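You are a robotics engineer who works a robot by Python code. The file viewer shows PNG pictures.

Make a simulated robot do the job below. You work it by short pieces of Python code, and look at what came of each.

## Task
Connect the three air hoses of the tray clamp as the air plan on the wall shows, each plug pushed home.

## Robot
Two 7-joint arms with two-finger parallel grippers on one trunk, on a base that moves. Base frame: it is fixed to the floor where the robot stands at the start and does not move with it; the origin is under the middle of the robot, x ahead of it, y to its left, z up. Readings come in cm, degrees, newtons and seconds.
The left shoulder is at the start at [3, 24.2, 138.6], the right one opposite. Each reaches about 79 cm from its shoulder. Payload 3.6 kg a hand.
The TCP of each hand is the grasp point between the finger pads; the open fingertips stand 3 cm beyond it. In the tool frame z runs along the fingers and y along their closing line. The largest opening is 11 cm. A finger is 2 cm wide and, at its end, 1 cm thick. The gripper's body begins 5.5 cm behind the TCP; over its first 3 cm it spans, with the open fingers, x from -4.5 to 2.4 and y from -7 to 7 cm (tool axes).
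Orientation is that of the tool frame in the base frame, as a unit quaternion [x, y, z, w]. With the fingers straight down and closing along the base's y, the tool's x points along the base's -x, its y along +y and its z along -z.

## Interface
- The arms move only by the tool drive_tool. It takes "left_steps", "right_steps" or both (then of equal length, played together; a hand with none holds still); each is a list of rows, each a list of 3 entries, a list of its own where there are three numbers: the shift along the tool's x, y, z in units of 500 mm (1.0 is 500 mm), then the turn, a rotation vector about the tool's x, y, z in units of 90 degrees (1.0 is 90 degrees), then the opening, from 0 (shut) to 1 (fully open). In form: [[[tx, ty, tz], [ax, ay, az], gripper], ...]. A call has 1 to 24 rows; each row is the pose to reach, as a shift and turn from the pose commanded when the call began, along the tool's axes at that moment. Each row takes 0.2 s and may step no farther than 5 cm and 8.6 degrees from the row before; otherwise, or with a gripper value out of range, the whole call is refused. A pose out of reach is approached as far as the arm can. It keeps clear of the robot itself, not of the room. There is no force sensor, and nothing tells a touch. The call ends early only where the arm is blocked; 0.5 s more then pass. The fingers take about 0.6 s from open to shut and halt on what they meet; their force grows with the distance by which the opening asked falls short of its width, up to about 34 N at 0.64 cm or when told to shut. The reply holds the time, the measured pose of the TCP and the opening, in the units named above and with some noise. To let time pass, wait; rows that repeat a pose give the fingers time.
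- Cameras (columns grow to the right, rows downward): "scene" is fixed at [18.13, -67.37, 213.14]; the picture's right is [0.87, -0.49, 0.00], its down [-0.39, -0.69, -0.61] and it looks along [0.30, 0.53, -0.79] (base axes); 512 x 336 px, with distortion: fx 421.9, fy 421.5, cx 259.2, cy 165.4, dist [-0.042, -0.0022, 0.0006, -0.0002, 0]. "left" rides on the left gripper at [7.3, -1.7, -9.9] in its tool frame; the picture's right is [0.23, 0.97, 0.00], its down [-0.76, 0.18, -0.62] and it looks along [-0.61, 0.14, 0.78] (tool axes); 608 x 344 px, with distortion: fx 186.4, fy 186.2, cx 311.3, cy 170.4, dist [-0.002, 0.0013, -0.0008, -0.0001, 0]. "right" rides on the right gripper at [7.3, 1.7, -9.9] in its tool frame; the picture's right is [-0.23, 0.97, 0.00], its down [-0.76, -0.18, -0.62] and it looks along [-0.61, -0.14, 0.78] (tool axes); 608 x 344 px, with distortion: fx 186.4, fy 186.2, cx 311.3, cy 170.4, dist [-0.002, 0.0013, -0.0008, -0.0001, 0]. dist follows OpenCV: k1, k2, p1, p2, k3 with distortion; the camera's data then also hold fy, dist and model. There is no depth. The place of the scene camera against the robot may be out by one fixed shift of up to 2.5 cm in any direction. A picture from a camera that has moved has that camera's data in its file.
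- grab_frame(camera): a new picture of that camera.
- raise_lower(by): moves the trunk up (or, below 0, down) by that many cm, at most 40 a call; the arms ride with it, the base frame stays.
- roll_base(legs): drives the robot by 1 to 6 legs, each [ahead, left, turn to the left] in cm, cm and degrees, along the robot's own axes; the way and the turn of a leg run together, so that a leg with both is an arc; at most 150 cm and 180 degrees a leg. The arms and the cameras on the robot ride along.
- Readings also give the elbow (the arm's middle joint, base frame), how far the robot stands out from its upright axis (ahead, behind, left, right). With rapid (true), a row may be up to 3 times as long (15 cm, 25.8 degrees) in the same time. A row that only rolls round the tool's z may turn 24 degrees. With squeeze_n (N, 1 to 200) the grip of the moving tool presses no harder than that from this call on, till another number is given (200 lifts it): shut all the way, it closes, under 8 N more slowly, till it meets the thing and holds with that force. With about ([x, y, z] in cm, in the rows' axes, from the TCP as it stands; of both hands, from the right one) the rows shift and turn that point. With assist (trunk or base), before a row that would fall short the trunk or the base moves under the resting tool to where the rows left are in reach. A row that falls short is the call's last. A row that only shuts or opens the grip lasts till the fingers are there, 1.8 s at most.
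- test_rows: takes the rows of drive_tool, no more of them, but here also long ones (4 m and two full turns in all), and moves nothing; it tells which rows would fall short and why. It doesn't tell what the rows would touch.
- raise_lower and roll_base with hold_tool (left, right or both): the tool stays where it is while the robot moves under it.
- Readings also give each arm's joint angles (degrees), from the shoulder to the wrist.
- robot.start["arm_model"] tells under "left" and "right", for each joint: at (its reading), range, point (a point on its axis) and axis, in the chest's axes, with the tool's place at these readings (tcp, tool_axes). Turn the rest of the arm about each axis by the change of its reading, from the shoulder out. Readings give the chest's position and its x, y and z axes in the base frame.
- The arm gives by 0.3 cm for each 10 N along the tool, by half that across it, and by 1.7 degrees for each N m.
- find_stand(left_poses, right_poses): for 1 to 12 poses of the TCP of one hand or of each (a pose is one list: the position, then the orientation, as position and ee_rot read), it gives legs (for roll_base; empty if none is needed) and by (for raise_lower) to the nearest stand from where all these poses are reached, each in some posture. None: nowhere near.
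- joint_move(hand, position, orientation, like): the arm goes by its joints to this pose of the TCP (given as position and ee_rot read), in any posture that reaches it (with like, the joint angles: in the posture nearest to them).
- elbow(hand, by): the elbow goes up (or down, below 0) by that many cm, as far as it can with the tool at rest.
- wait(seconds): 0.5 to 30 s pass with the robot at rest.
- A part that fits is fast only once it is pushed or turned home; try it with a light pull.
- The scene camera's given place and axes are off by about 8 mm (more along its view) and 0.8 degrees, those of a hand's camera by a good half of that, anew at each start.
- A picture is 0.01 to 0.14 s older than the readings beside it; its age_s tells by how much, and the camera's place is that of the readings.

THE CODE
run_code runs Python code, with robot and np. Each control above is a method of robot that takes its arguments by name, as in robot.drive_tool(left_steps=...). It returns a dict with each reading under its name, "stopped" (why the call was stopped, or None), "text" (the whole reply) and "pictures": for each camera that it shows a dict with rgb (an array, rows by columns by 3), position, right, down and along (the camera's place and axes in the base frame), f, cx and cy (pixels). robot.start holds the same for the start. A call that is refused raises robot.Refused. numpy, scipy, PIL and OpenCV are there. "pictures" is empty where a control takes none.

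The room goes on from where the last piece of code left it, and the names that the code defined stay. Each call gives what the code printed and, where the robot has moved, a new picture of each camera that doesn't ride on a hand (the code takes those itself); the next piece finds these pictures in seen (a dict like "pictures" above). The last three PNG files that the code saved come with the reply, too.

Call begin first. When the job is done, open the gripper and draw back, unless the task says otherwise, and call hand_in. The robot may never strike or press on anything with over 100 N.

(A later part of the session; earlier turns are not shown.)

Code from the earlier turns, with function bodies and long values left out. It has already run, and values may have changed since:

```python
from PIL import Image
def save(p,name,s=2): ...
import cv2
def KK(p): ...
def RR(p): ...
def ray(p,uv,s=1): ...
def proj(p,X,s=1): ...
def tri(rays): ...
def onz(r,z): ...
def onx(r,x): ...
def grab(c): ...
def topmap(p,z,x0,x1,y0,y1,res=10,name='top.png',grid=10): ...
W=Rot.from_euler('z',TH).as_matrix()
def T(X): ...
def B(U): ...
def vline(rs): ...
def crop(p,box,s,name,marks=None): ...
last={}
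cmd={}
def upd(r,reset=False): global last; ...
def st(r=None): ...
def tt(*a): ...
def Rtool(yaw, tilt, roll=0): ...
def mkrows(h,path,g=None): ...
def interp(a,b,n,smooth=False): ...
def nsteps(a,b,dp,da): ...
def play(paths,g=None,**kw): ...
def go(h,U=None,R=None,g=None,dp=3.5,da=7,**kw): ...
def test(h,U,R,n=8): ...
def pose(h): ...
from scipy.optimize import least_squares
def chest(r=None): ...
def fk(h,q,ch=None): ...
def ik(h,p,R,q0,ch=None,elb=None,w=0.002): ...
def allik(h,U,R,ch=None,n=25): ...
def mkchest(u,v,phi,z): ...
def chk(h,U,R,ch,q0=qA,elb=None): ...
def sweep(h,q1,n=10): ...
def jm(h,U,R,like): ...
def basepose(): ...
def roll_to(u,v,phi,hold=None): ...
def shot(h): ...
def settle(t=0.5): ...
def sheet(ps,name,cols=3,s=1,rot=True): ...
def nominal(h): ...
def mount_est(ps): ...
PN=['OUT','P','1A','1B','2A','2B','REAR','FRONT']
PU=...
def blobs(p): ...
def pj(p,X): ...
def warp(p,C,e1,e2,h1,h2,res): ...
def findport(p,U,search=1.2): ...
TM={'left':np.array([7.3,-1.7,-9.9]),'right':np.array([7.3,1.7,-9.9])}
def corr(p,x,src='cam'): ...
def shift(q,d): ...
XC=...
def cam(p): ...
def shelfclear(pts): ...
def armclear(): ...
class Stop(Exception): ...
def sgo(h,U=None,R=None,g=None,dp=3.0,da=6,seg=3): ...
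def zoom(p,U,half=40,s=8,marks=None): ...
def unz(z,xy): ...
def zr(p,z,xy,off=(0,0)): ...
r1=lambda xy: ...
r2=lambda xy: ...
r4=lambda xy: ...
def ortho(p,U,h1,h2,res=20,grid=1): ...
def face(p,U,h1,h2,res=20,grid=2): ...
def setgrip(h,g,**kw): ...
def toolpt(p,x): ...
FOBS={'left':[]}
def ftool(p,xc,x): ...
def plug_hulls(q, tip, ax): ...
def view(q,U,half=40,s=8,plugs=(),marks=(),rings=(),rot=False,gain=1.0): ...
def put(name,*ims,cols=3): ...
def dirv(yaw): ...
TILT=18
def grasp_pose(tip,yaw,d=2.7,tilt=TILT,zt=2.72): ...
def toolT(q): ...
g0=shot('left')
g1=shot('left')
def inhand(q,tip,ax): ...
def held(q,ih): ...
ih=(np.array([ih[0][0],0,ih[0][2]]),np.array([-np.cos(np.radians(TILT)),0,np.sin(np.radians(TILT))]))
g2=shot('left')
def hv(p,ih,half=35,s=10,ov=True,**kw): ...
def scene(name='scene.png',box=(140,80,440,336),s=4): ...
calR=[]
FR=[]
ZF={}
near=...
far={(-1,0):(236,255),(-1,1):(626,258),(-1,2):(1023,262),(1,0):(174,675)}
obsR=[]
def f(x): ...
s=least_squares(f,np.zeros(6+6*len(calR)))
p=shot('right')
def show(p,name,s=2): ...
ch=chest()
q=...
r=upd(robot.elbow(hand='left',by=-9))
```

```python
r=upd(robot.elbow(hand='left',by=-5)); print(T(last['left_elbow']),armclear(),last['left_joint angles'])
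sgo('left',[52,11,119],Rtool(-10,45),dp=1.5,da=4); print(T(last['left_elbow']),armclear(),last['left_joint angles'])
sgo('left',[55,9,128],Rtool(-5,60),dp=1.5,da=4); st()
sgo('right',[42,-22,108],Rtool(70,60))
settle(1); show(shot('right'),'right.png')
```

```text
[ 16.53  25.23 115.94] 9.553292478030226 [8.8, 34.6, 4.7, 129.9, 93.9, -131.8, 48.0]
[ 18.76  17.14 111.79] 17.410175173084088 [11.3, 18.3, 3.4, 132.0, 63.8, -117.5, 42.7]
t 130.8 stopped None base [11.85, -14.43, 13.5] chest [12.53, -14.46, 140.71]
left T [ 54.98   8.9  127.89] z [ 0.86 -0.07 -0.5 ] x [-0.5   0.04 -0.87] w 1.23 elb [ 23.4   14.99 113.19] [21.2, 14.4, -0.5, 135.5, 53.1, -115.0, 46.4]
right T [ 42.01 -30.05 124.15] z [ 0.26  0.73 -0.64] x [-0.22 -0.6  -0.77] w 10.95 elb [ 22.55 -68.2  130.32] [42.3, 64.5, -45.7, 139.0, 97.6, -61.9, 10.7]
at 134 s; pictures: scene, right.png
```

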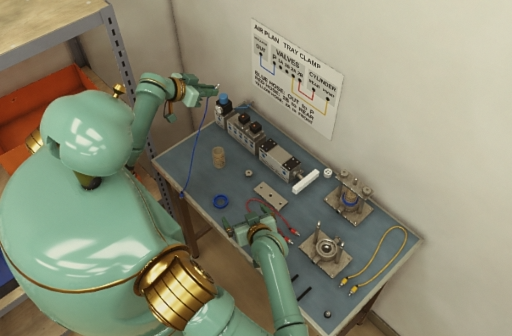

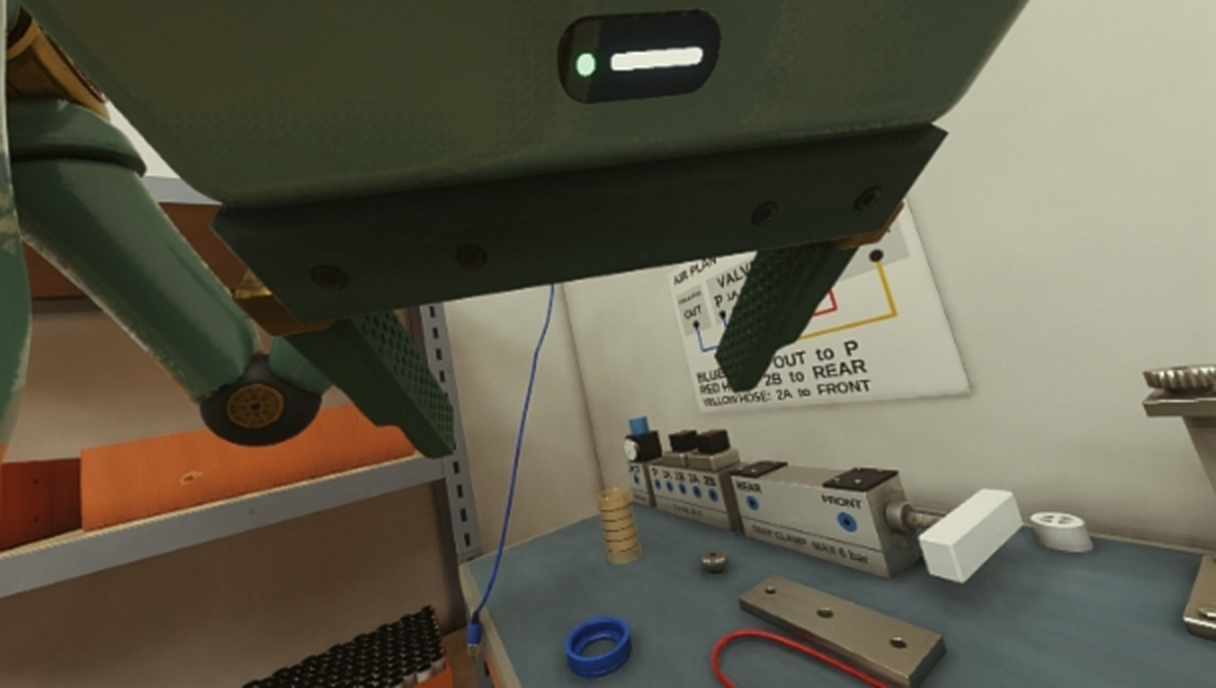

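```python
sgo('left',[52,5,133],Rtool(-5,62),dp=0.8,da=4); settle(1); st()
p=shot('right'); show(p,'right.png'); scene()
```

```text
t 137.9 stopped None base [11.85, -14.43, 13.5] chest [12.54, -14.47, 140.71]
left T [ 52.05   4.97 132.97] z [ 0.88 -0.08 -0.47] x [-0.47  0.04 -0.88] w 1.23 elb [ 27.37  10.45 114.65] [28.8, 6.1, -5.3, 143.1, 59.3, -137.9, 60.1]
right T [ 41.91 -22.28 108.05] z [ 0.29  0.81 -0.5 ] x [-0.18 -0.47 -0.86] w 10.95 elb [ 20.57 -61.84 118.96] [20.3, 45.6, -55.3, 121.6, 66.7, -38.8, -8.3]
at 138 s; pictures: scene, right.png, scene.png
```

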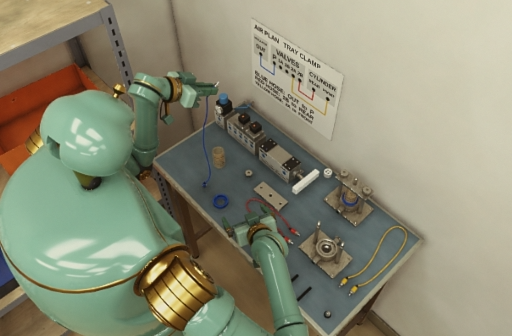

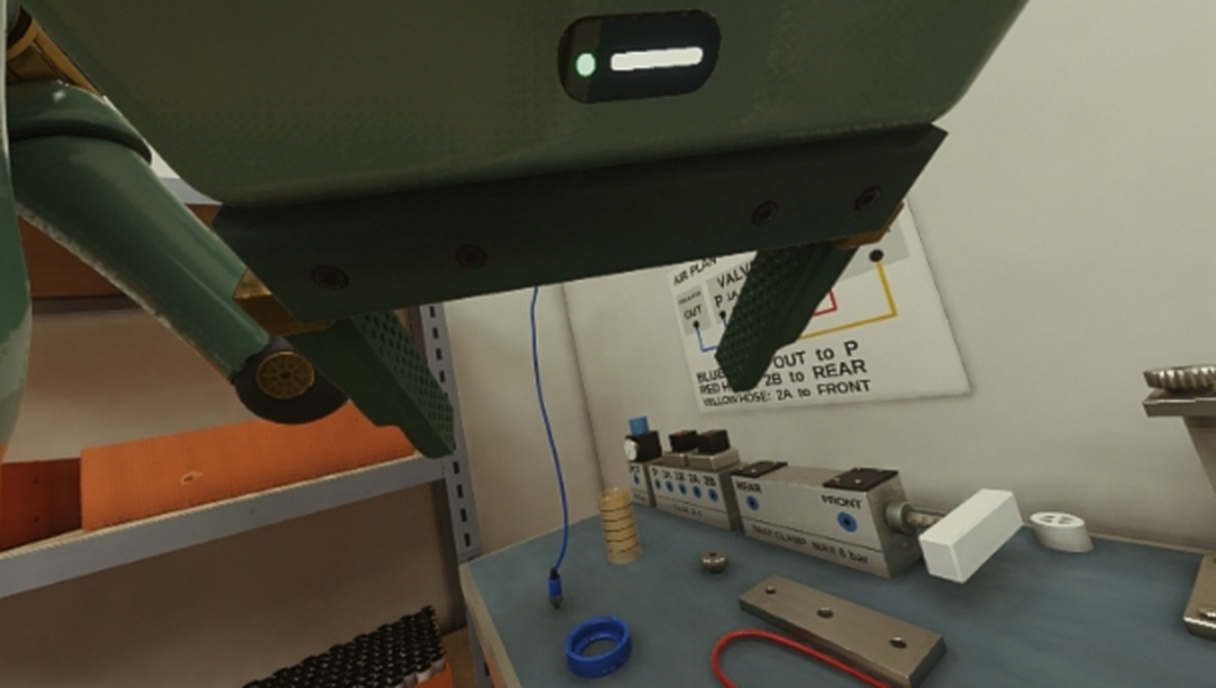

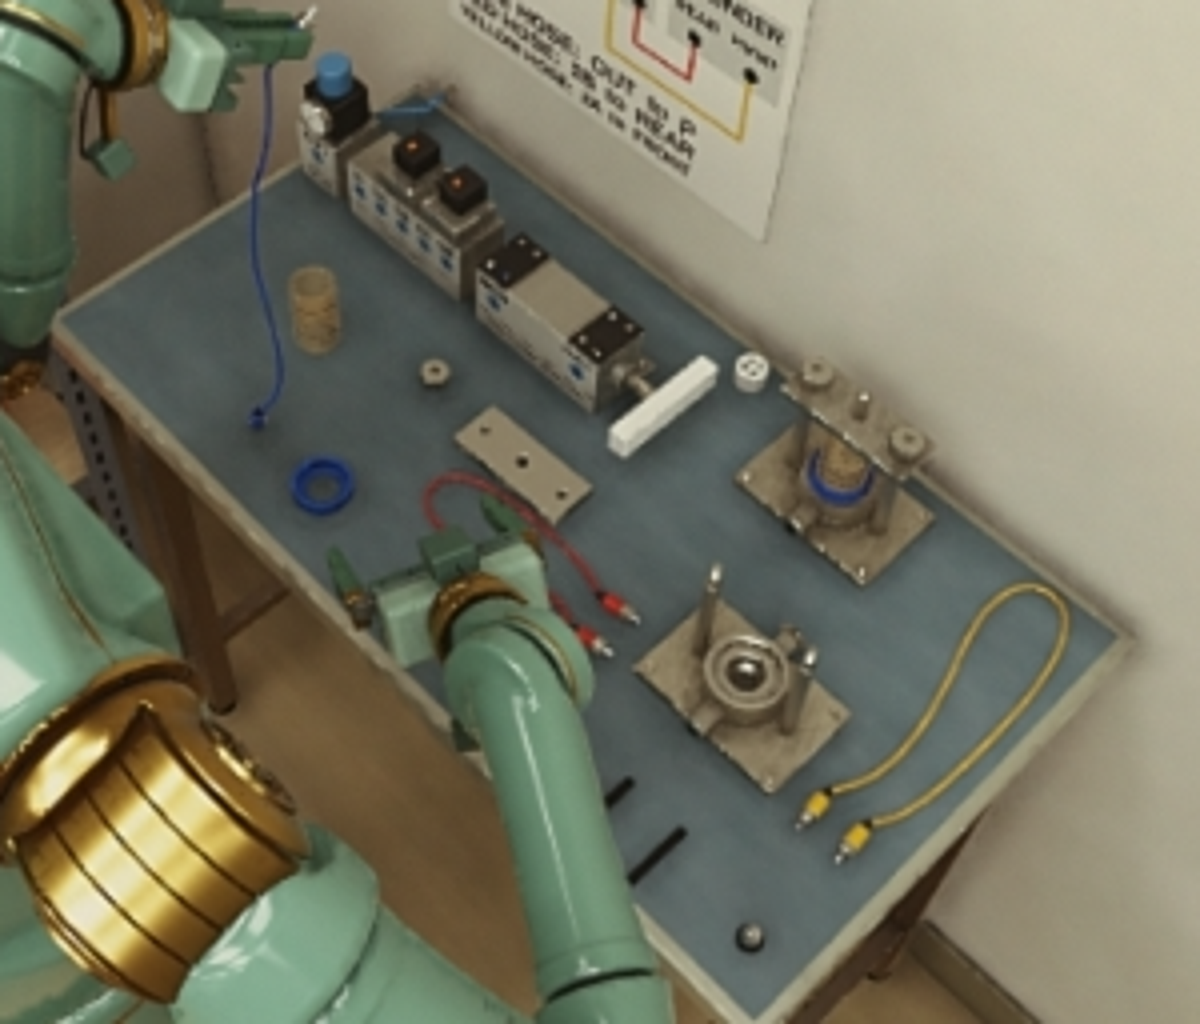

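```python
sgo('left',[56,6,133],Rtool(0,62),dp=1.0,da=4)
sgo('left',[56,14,127],Rtool(5,55),dp=1.0,da=4); settle(); a1=shot('right'); s1=grab('scene')
sgo('left',[57,20,117],Rtool(10,40),dp=1.0,da=4); settle(); a2=shot('right'); s2=grab('scene'); st()
def sc(p,box=(140,80,300,240),s=4):
    im=Image.fromarray(p['rgb']).crop(box); return np.array(im.resize((im.width*s,im.height*s),Image.BICUBIC))
def rc(p,box=(200,120,440,344),s=3):
    im=Image.fromarray(p['rgb'][::-1,::-1]).crop(box); return np.array(im.resize((im.width*s,im.height*s),Image.BICUBIC))
put('a.png',sc(s1),rc(a1),sc(s2),rc(a2),cols=2)
```

```text
t 150.5 stopped None base [11.85, -14.43, 13.5] chest [12.54, -14.46, 140.71]
left T [ 56.91  19.89 117.08] z [ 0.63  0.11 -0.77] x [-0.75 -0.14 -0.64] w 1.23 elb [ 22.43  18.   113.75] [18.8, 19.5, 6.6, 115.9, 53.2, -116.6, 48.8]
right T [ 41.91 -22.28 108.05] z [ 0.29  0.81 -0.5 ] x [-0.18 -0.47 -0.86] w 10.95 elb [ 20.57 -61.84 118.96] [20.3, 45.6, -55.3, 121.6, 66.7, -38.8, -8.3]
at 151 s; pictures: scene, a.png
```

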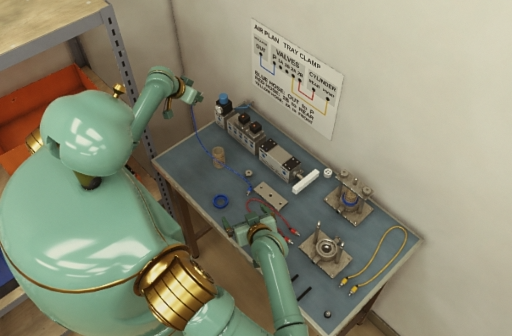

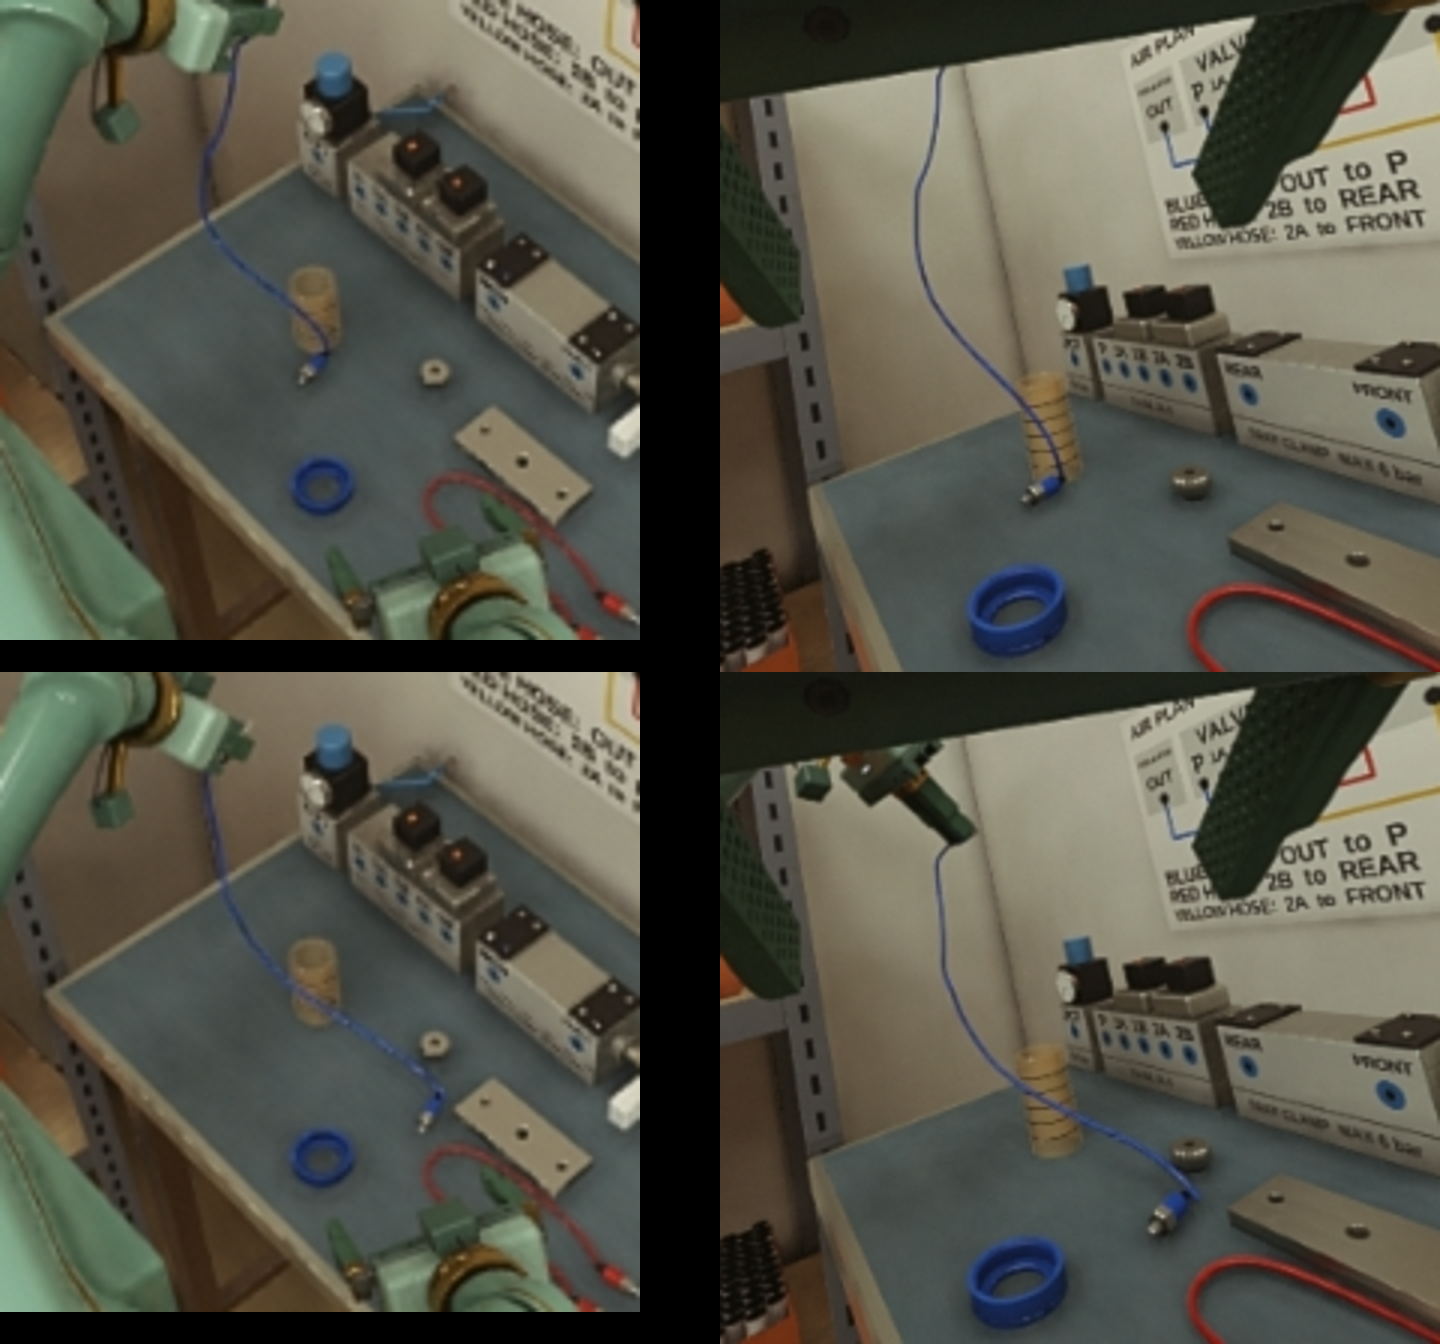

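```python
sgo('left',[56,24,107],Rtool(10,28),dp=1.0,da=4); settle(); a1=shot('right'); s1=grab('scene'); print(T(last['left_elbow']),armclear(),last['left_joint angles'])
test('left',[58,26,98],Rtool(5,20)); test('left',[68,27.5,93.1],Rtool(0,18))
put('a.png',sc(s1),rc(a1),cols=2); show(shot('left'),'left.png')
```

```text
[ 20.05  19.81 113.37] 12.656404055129036 [15.2, 22.7, 7.5, 100.6, 53.7, -108.1, 40.6]
every row is in reach
left hand would fall short: row 8 (row 8: the arm is stretched; short by 2.1 cm and 2.0 degrees; the last pose is in reach with the trunk moved by -15.0 cm; with assist the robot looks for a place from which the rows are in reach)
at 157 s; pictures: scene, a.png, left.png
```

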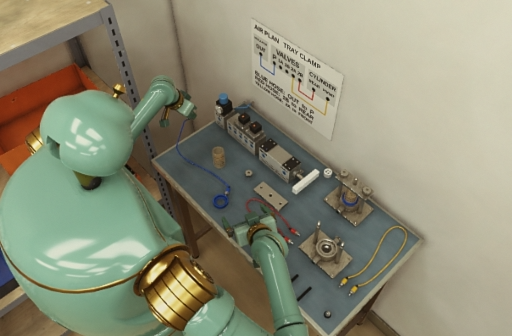

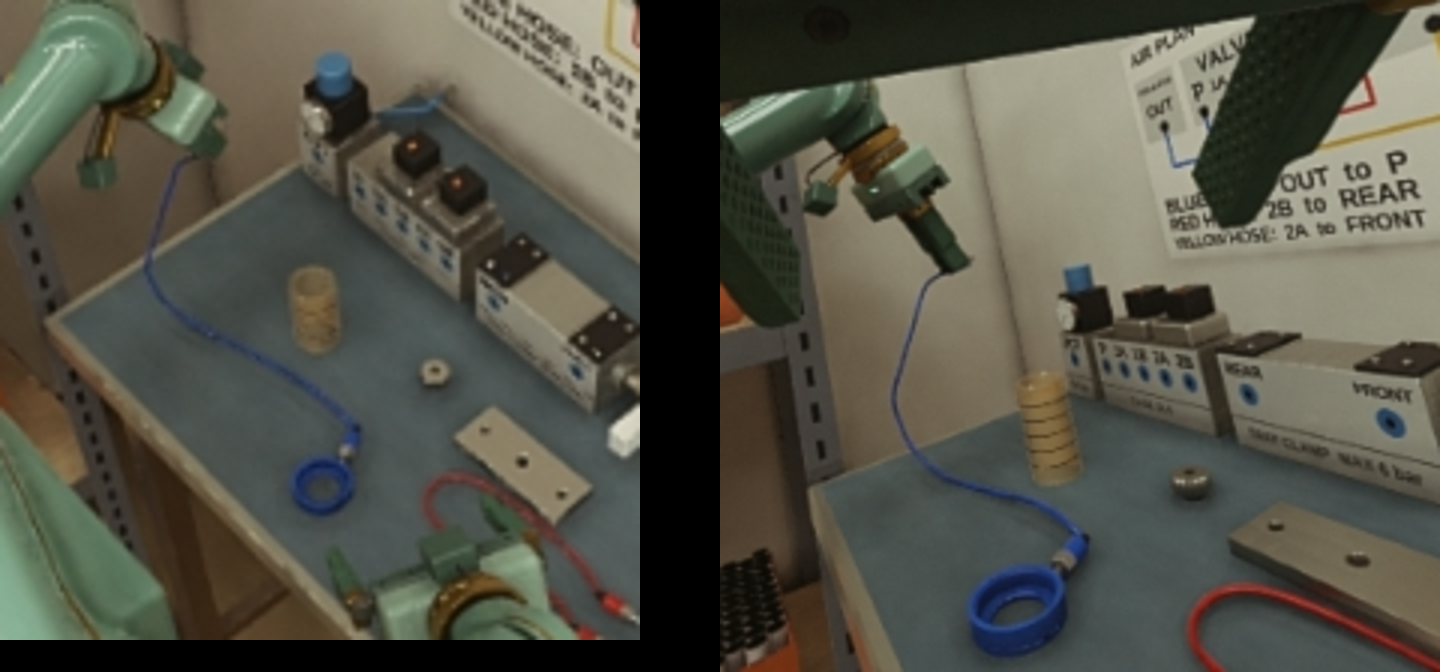

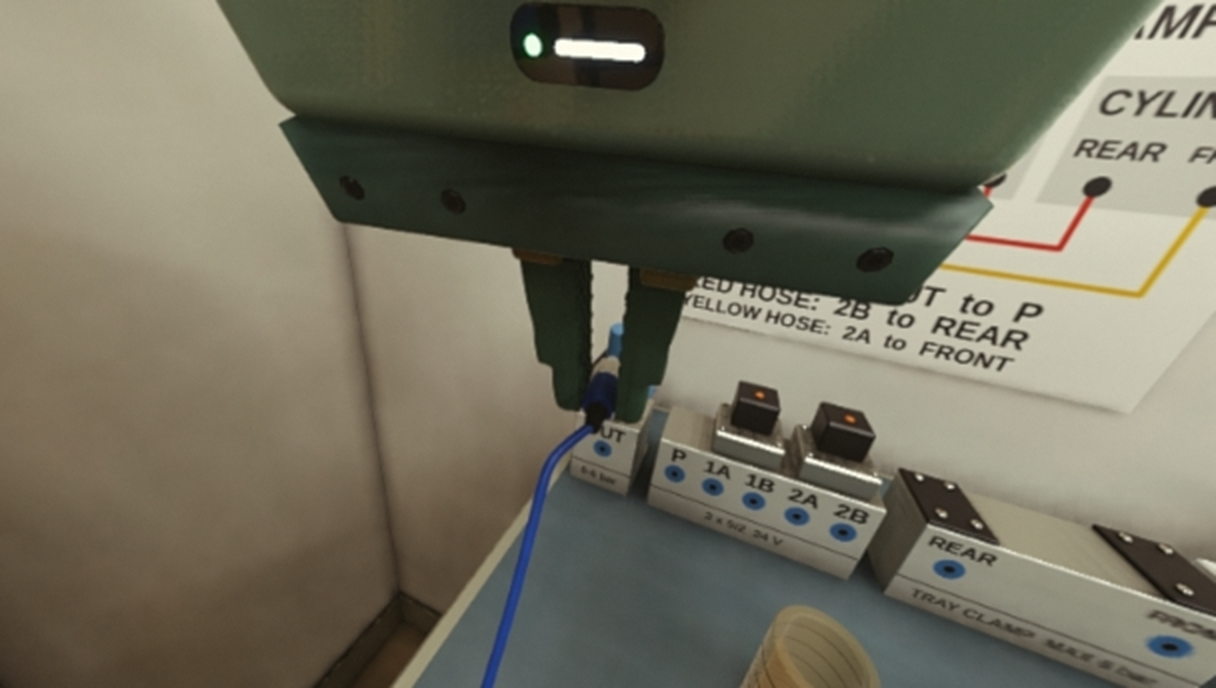

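```python
sgo('left',[62,24,101],Rtool(8,22),dp=1.0,da=4)
sgo('right',[50,-20,110],Rtool(55,50))
for i in range(3):
    keep={h:list(cmd[h]) for h in cmd}
    upd(robot.raise_lower(by=-4,hold_tool='both'),True); print(last['stopped'],T(last['left_position']),T(last['left_elbow']),round(armclear(),1),last['left_joint angles'],T(last['right_elbow']))
    if armclear()<10: upd(robot.elbow(hand='left',by=-3)); print(' ->',T(last['left_elbow']),round(armclear(),1))
settle(); a1=shot('right'); s1=grab('scene');put('a.png',sc(s1),rc(a1),cols=2); st()
```

```text
None [ 61.95  23.94 101.16] [ 27.19  18.9  111.99] 13.2 [29.0, 21.7, 2.1, 80.1, 51.2, -104.4, 34.8] [ 27.41 -55.2  113.8 ]
None [ 61.92  24.   101.07] [ 28.04  19.3  108.53] 13.3 [31.0, 21.5, 4.4, 86.0, 55.8, -114.7, 39.5] [ 29.3  -55.98 111.25]
None [ 61.98  23.83 101.05] [ 29.8   18.53 104.87] 13.4 [34.8, 20.5, 7.1, 91.3, 62.1, -128.1, 46.0] [ 32.17 -55.53 108.63]
t 166.3 stopped None base [11.85, -14.43, 13.5] chest [14.22, -13.9, 128.6]
left T [ 61.94  23.82 101.  ] z [ 0.37  0.05 -0.93] x [-0.92 -0.13 -0.37] w 1.23 elb [ 29.62  18.82 104.66] [34.7, 20.5, 7.1, 91.2, 62.0, -127.9, 46.0]
right T [ 49.92 -20.06 110.08] z [ 0.44  0.63 -0.65] x [-0.37 -0.53 -0.76] w 10.95 elb [ 32.17 -55.53 108.63] [44.1, 31.8, -47.6, 129.8, 71.7, -87.6, 42.2]
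at 167 s; pictures: scene, a.png
```

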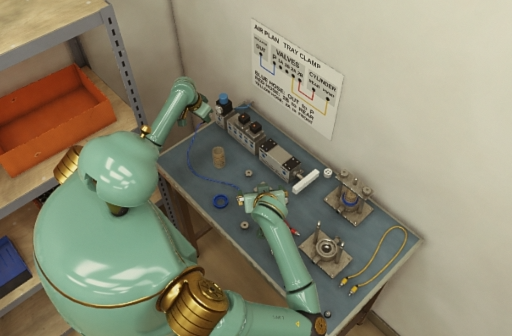

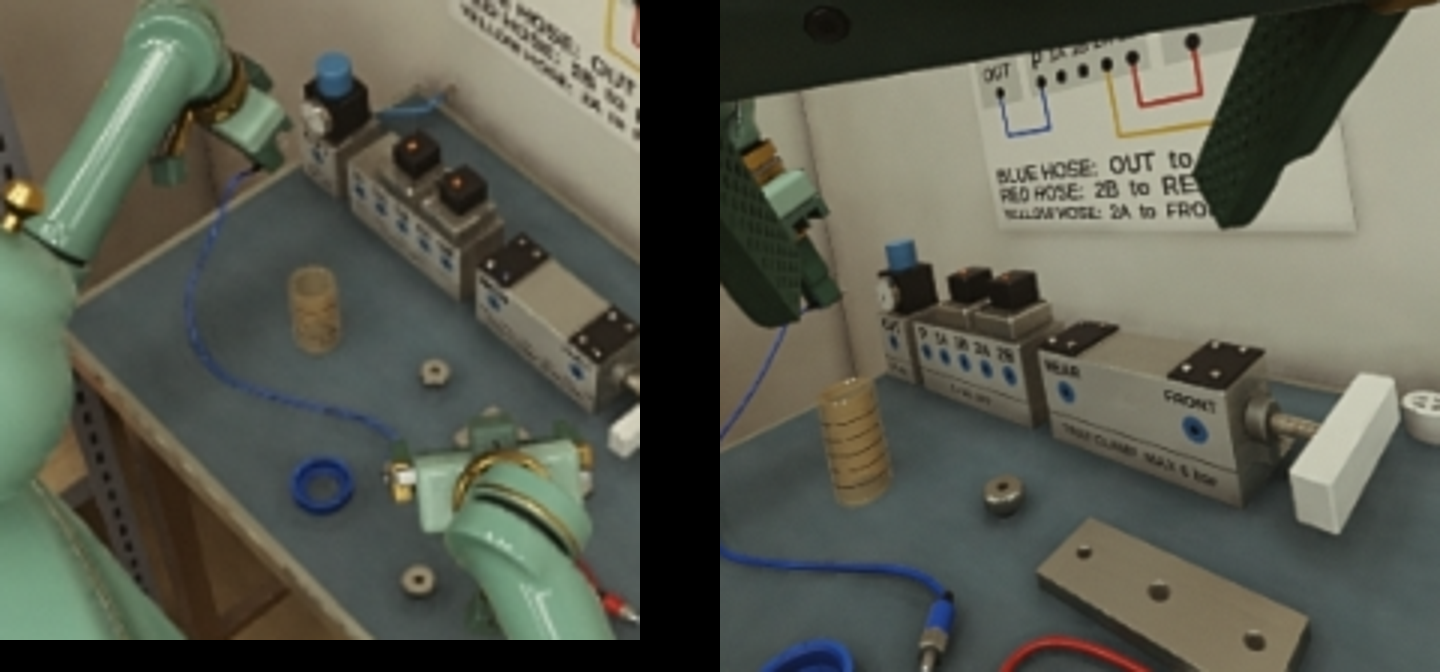

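```python
def tcp_for(tip,ih,R): return np.array(tip)-W.T@R@ih[0]
RI=Rtool(0,TILT)
sgo('left',tcp_for(PU['OUT']-[2.5,0,0],ih,RI),RI,dp=1.0,da=3); settle(); st(); print(armclear())
ch=chest();q=np.array(last['right_joint angles'])
for U,R in [([62,0,100],Rtool(70,50)),([62,3,101],Rtool(65,60)),([64,2,102],Rtool(75,60)),([62,6,101],Rtool(60,65)),([60,4,100],Rtool(55,55))]:
    q=chk('right',U,R,ch,q); print('   cam',U+W.T@R@TM['right'])
i1=shot('left'); put('a.png',hv(i1,ih,50,7,rings=[PU['OUT']]),hv(i1,ih,50,7,ov=False)); show(i1,'left.png')
```

```text
t 171.3 stopped None base [11.85, -14.43, 13.5] chest [14.22, -13.9, 128.6]
left T [65.16 27.56 93.06] z [ 0.31 -0.   -0.95] x [-0.95  0.01 -0.31] w 1.23 elb [ 31.2   20.77 107.5 ] [40.1, 25.1, 1.4, 64.8, 55.9, -103.2, 20.0]
right T [ 49.94 -19.99 110.11] z [ 0.44  0.63 -0.65] x [-0.37 -0.53 -0.76] w 10.95 elb [ 32.17 -55.53 108.63] [44.1, 31.8, -47.6, 129.8, 71.7, -87.6, 42.2]
10.611135017796672
right [62, 0, 100] err 0.0 [ 55.  -7. -54.  62.  71. -61.  -8.] elb [ 37. -35. 110.]
   cam [ 56.2  -10.95 100.77]
right [62, 3, 101] err 0.0 [ 51.  -9. -54.  62.  62. -47.  -8.] elb [ 36. -34. 109.]
   cam [55.29 -7.36 99.63]
right [64, 2, 102] err 0.0 [ 56. -12. -46.  50.  82. -55. -32.] elb [ 37. -32. 111.]
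   cam [ 59.19  -9.37 100.63]
right [62, 6, 101] err 0.0 [ 44. -18. -43.  58.  47. -42. -13.] elb [ 33. -29. 108.]
   cam [54.5  -3.59 98.57]
right [60, 4, 100] err 0.0 [ 39. -19. -41.  68.  36. -60.   5.] elb [ 31. -29. 106.]
   cam [51.55 -5.1  99.7 ]
at 171 s; pictures: scene, a.png, left.png
```

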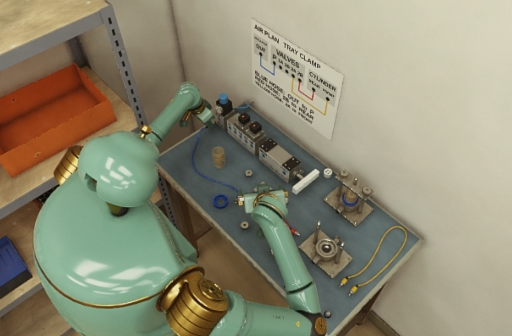

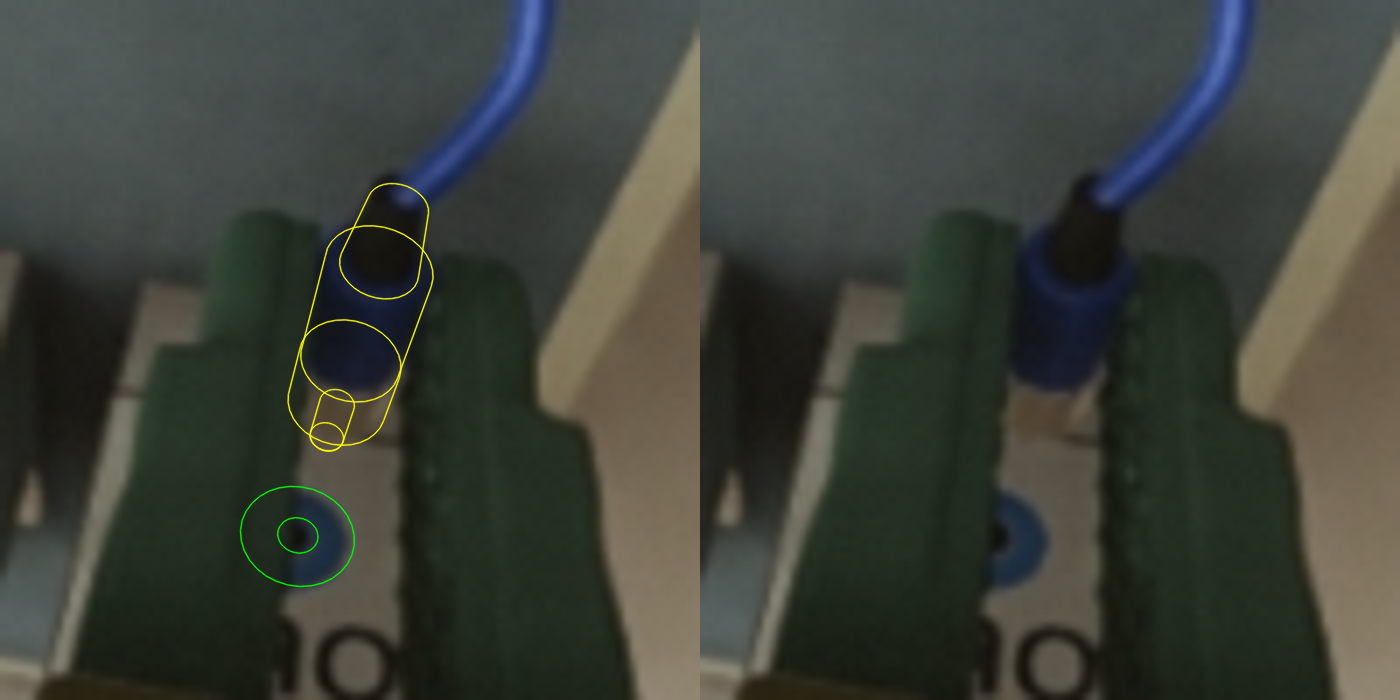

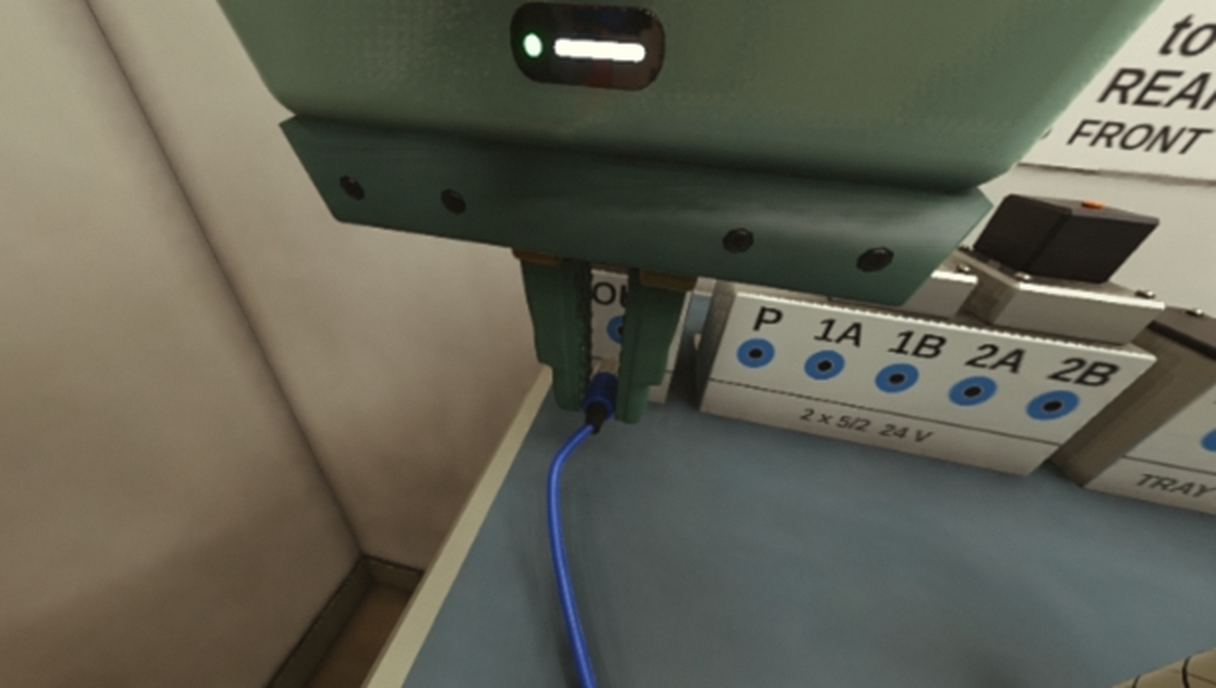

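```python
def loc(p,names=PN,thr=0.86,verbose=True):
    q=cam(p);ob=[]
    for n_ in names:
        f_=findport(q,PU[n_],0.5)
        if f_ and f_[1]>thr: ob.append((n_,f_[0]))
    if not ob: print('no ports'); return q
    def f(d): return np.concatenate([(pj(shift(q,d),B(PU[n_]))-uv)/0.08 for n_,uv in ob]+[d/np.array([.08,.08,.08,.1,.1,.1])])
    s=least_squares(f,np.zeros(6)); q2=shift(q,s.x)
    Rd=cv2.Rodrigues(W@np.radians(s.x[3:]))[0]
    q2['tool']=(q2['position']+Rd@(q['tool'][0]-q['position']),Rd@q['tool'][1])
    if verbose: print('loc',p['hand'],[o[0] for o in ob],s.x,'cost %.1f'%s.cost)
    return q2
sgo('right',[58,-6,104],Rtool(62,55)); sgo('right',[62,4,101],Rtool(66,62)); settle(); st()
o1=shot('right'); show(o1,'right.png')
qL=loc(shot('left')); qR=loc(o1,thr=0.8)
t_,a_=held(qL,ih); print(t_-PU['OUT'],a_)
put('a.png',view(qR,t_,25,14,[(t_,a_)],rings=[PU['OUT']],gain=1.5),view(qR,t_,25,14,gain=1.5))
```

```text
t 175.3 stopped None base [11.85, -14.43, 13.5] chest [14.22, -13.88, 128.6]
left T [65.18 27.57 93.05] z [ 0.31 -0.   -0.95] x [-0.95  0.01 -0.31] w 1.23 elb [ 31.2   20.77 107.5 ] [40.1, 25.1, 1.4, 64.7, 55.9, -103.2, 20.0]
right T [ 61.94   3.98 101.04] z [ 0.36  0.8  -0.47] x [-0.19 -0.43 -0.88] w 10.95 elb [ 36.58 -33.49 109.43] [52.5, -9.2, -57.2, 59.8, 64.3, -41.4, -10.5]
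loc left ['P', '1A', '1B', '2A', '2B'] [-0.01  0.15 -0.05 -0.02  0.03 -0.  ] cost 3.5
loc right ['OUT', 'P', '1A', '1B', '2A', '2B', 'REAR'] [-0.07 -0.05 -0.01  0.05  0.02 -0.04] cost 2.6
[-2.62  0.13  0.03] [ 1.   -0.01 -0.  ]
at 175 s; pictures: scene, right.png, a.png
```

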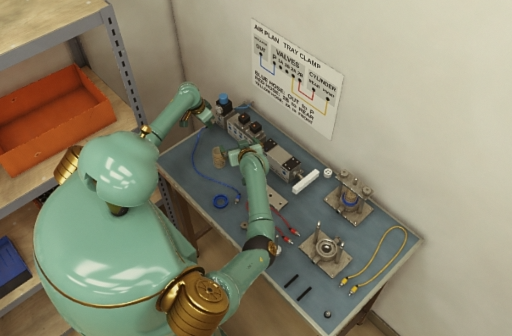

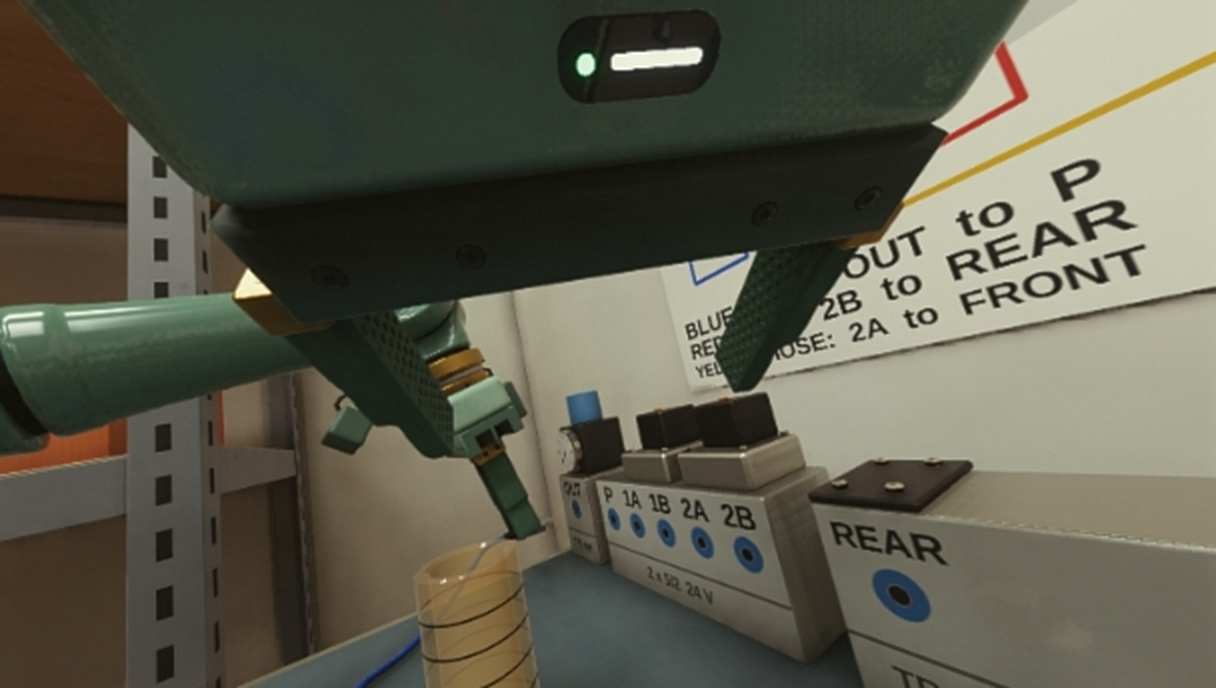

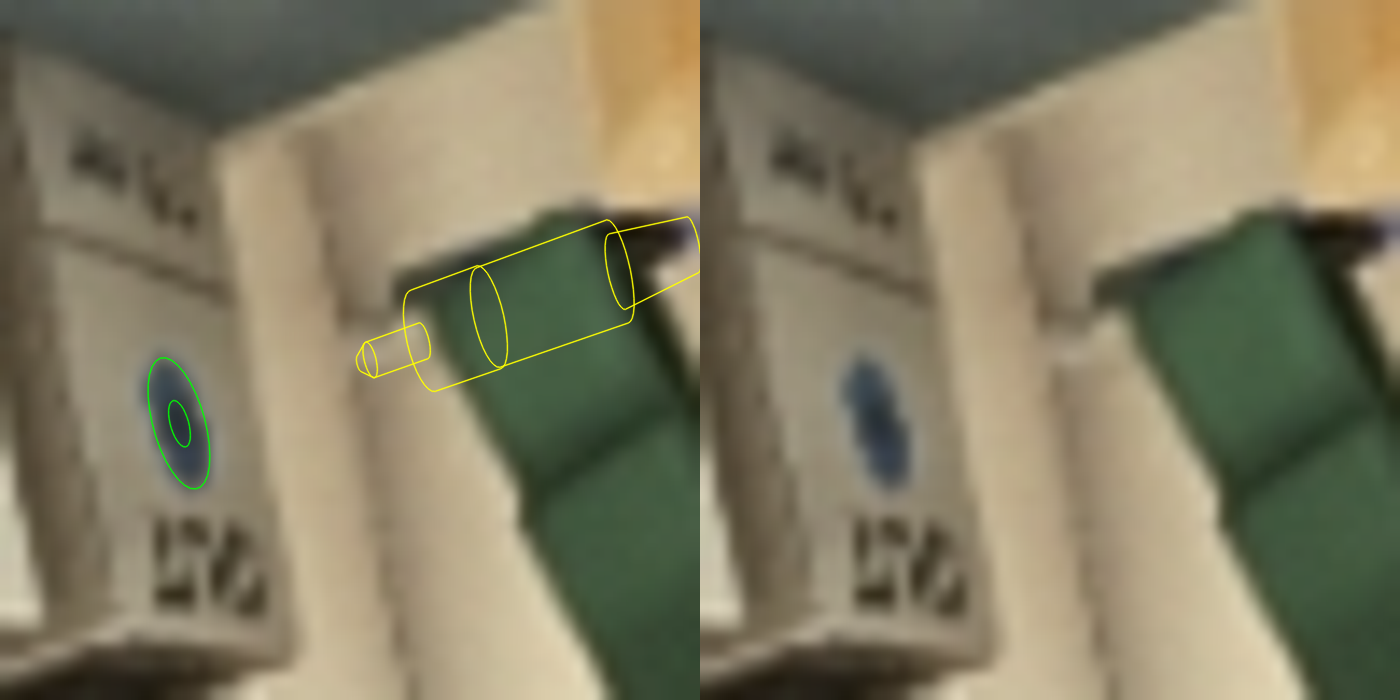

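```python
def fingerpts(q,w,side):
    p_,R_=toolT(q); y=side*(w/2+0.1)
    return [p_+R_@np.array([x,y+side*dy,z]) for x,z in((1,2.93),(-1,2.93),(1,0),(-1,0)) for dy in (0,0.8)]
put('a.png',view(qR,t_-2*a_,25,14,[(t_,a_)],marks=fingerpts(qL,1.24,-1),gain=1.5),view(qR,t_-2*a_,25,14,gain=1.5))
def raw(p,box=(290,125,325,175),s=12,gain=2.0):
    a=np.clip(p['rgb']*gain,0,255).astype(np.uint8);im=Image.fromarray(a).crop(box); a=np.array(im.resize((im.width*s,im.height*s),Image.BICUBIC))
    for y in range(0,a.shape[0],5*s): a[y,::4]=255
    for x in range(0,a.shape[1],5*s): a[::4,x]=255
    return a
put('b.png',raw(g0),raw(g1),raw(g2),raw(i1),cols=4)
```

```text
at 175 s; pictures: a.png, b.png
```

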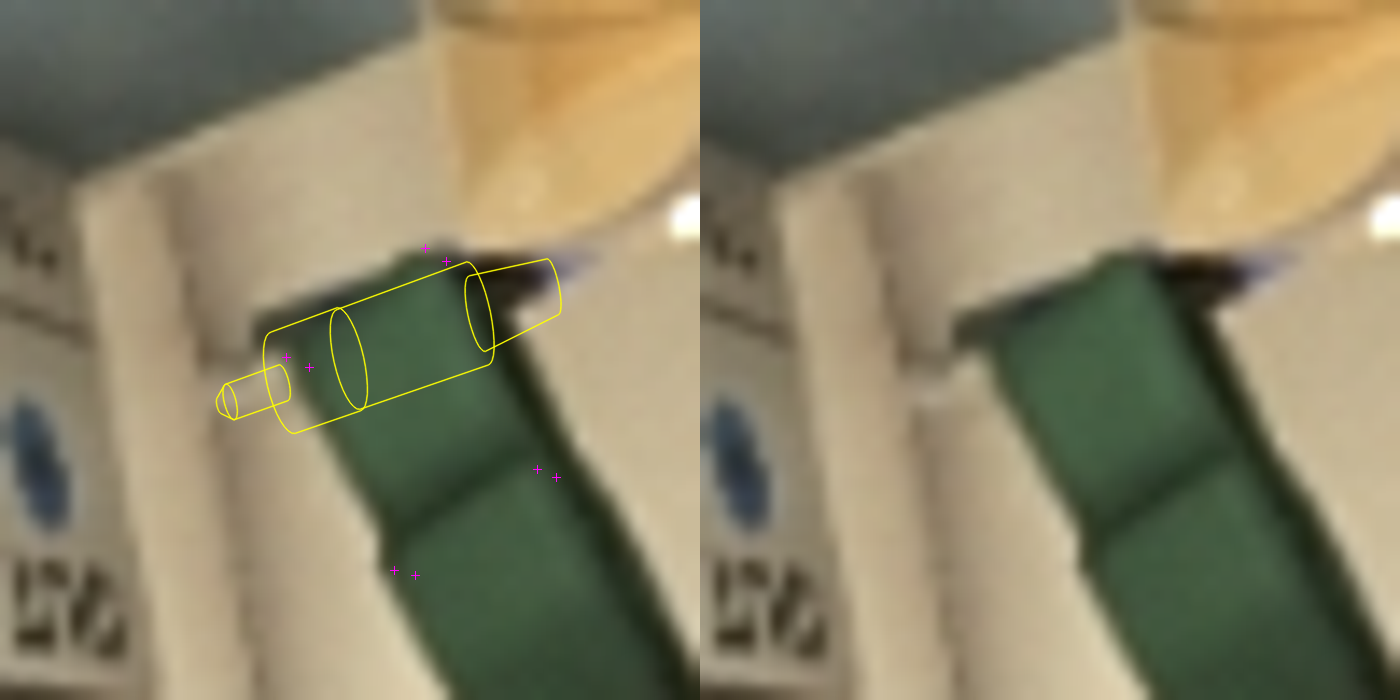

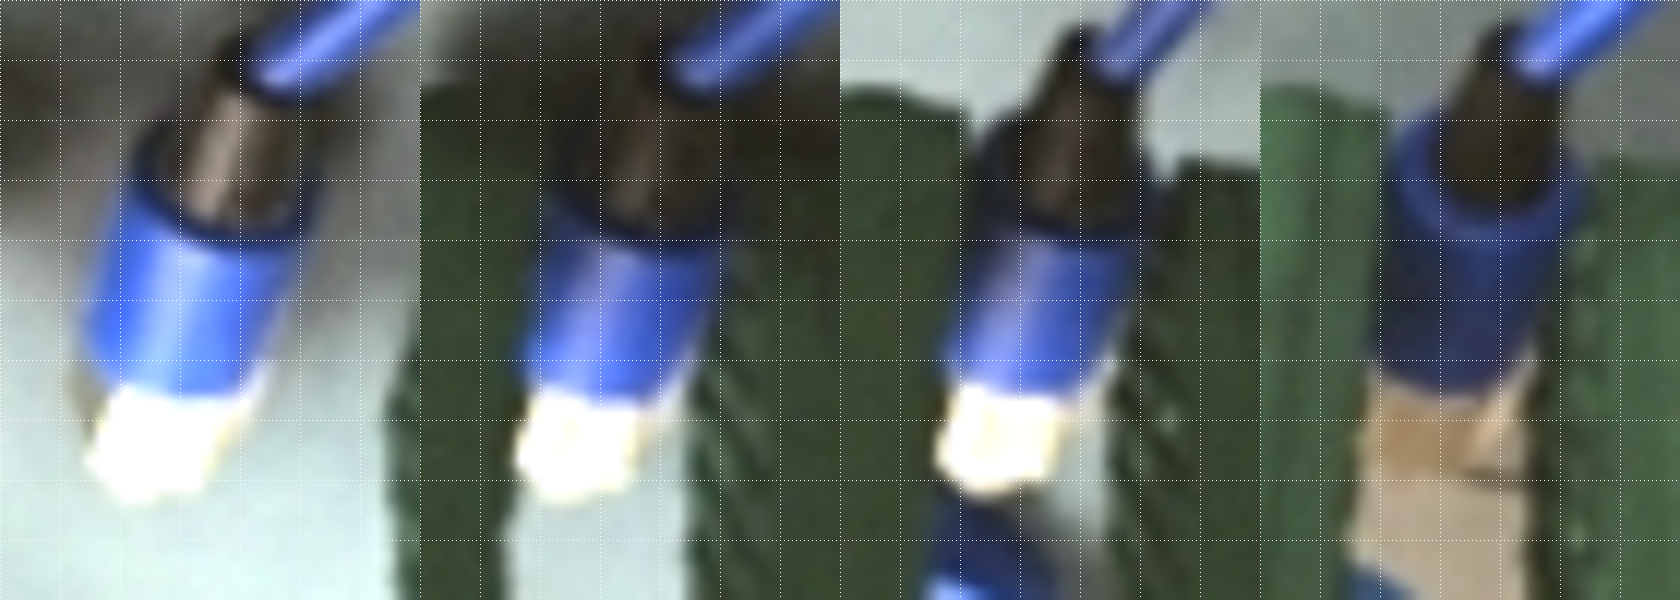

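```python
ih=(ih[0]+np.array([0,0,0.14]),ih[1])
def nudge(h,dU,dp=0.5): return sgo(h,T(cmd[h][0])+np.array(dU,float),dp=dp,seg=20)
def where(h,ih,port,verbose=False):
    p=shot(h);q=loc(p,verbose=verbose);t_,a_=held(q,ih);print('tip-port',t_-PU[port],'axis',a_,'cmd',T(cmd[h][0]),'meas',T(last[h+'_position']),'w',last[h+'_grip_width']);return q,t_,a_
def both(h,ih,port,oh=None,half=(30,20),name='a.png'):
    q,t_,a_=where(h,ih,port)
    oh=oh or ('right' if h=='left' else 'left')
    qo=loc(shot(oh),thr=0.8,verbose=False)
    s0=700//(2*half[0]);s1=700//(2*half[1])
    put(name,view(q,t_-1*a_,half[0],s0,[(t_,a_)],rings=[PU[port]],gain=1.6),view(q,t_-1*a_,half[0],s0,gain=1.6),view(qo,t_-a_,half[1],s1,[(t_,a_)],rings=[PU[port]],gain=1.4),view(qo,t_-a_,half[1],s1,gain=1.4),cols=2)
    return q,qo,t_,a_
q,t_,a_=where('left',ih,'OUT')
nudge('left',PU['OUT']-[1.0,0,0]-t_);settle();q,t_,a_=where('left',ih,'OUT')
nudge('left',PU['OUT']-[0.35,0,0]-t_);settle();q,qo,t_,a_=both('left',ih,'OUT')
```

```text
tip-port [-2.58  0.13 -0.1 ] axis [ 1.   -0.01 -0.  ] cmd [65.16 27.46 93.03] meas [65.18 27.57 93.05] w 1.23
tip-port [-0.97 -0.03 -0.06] axis [ 1.   -0.01 -0.  ] cmd [66.74 27.33 93.13] meas [66.7  27.56 93.08] w 1.23
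tip-port [-0.32  0.    0.02] axis [ 1.   -0.01 -0.  ] cmd [67.37 27.36 93.19] meas [67.31 27.38 93.14] w 1.23
at 178 s; pictures: scene, a.png
```

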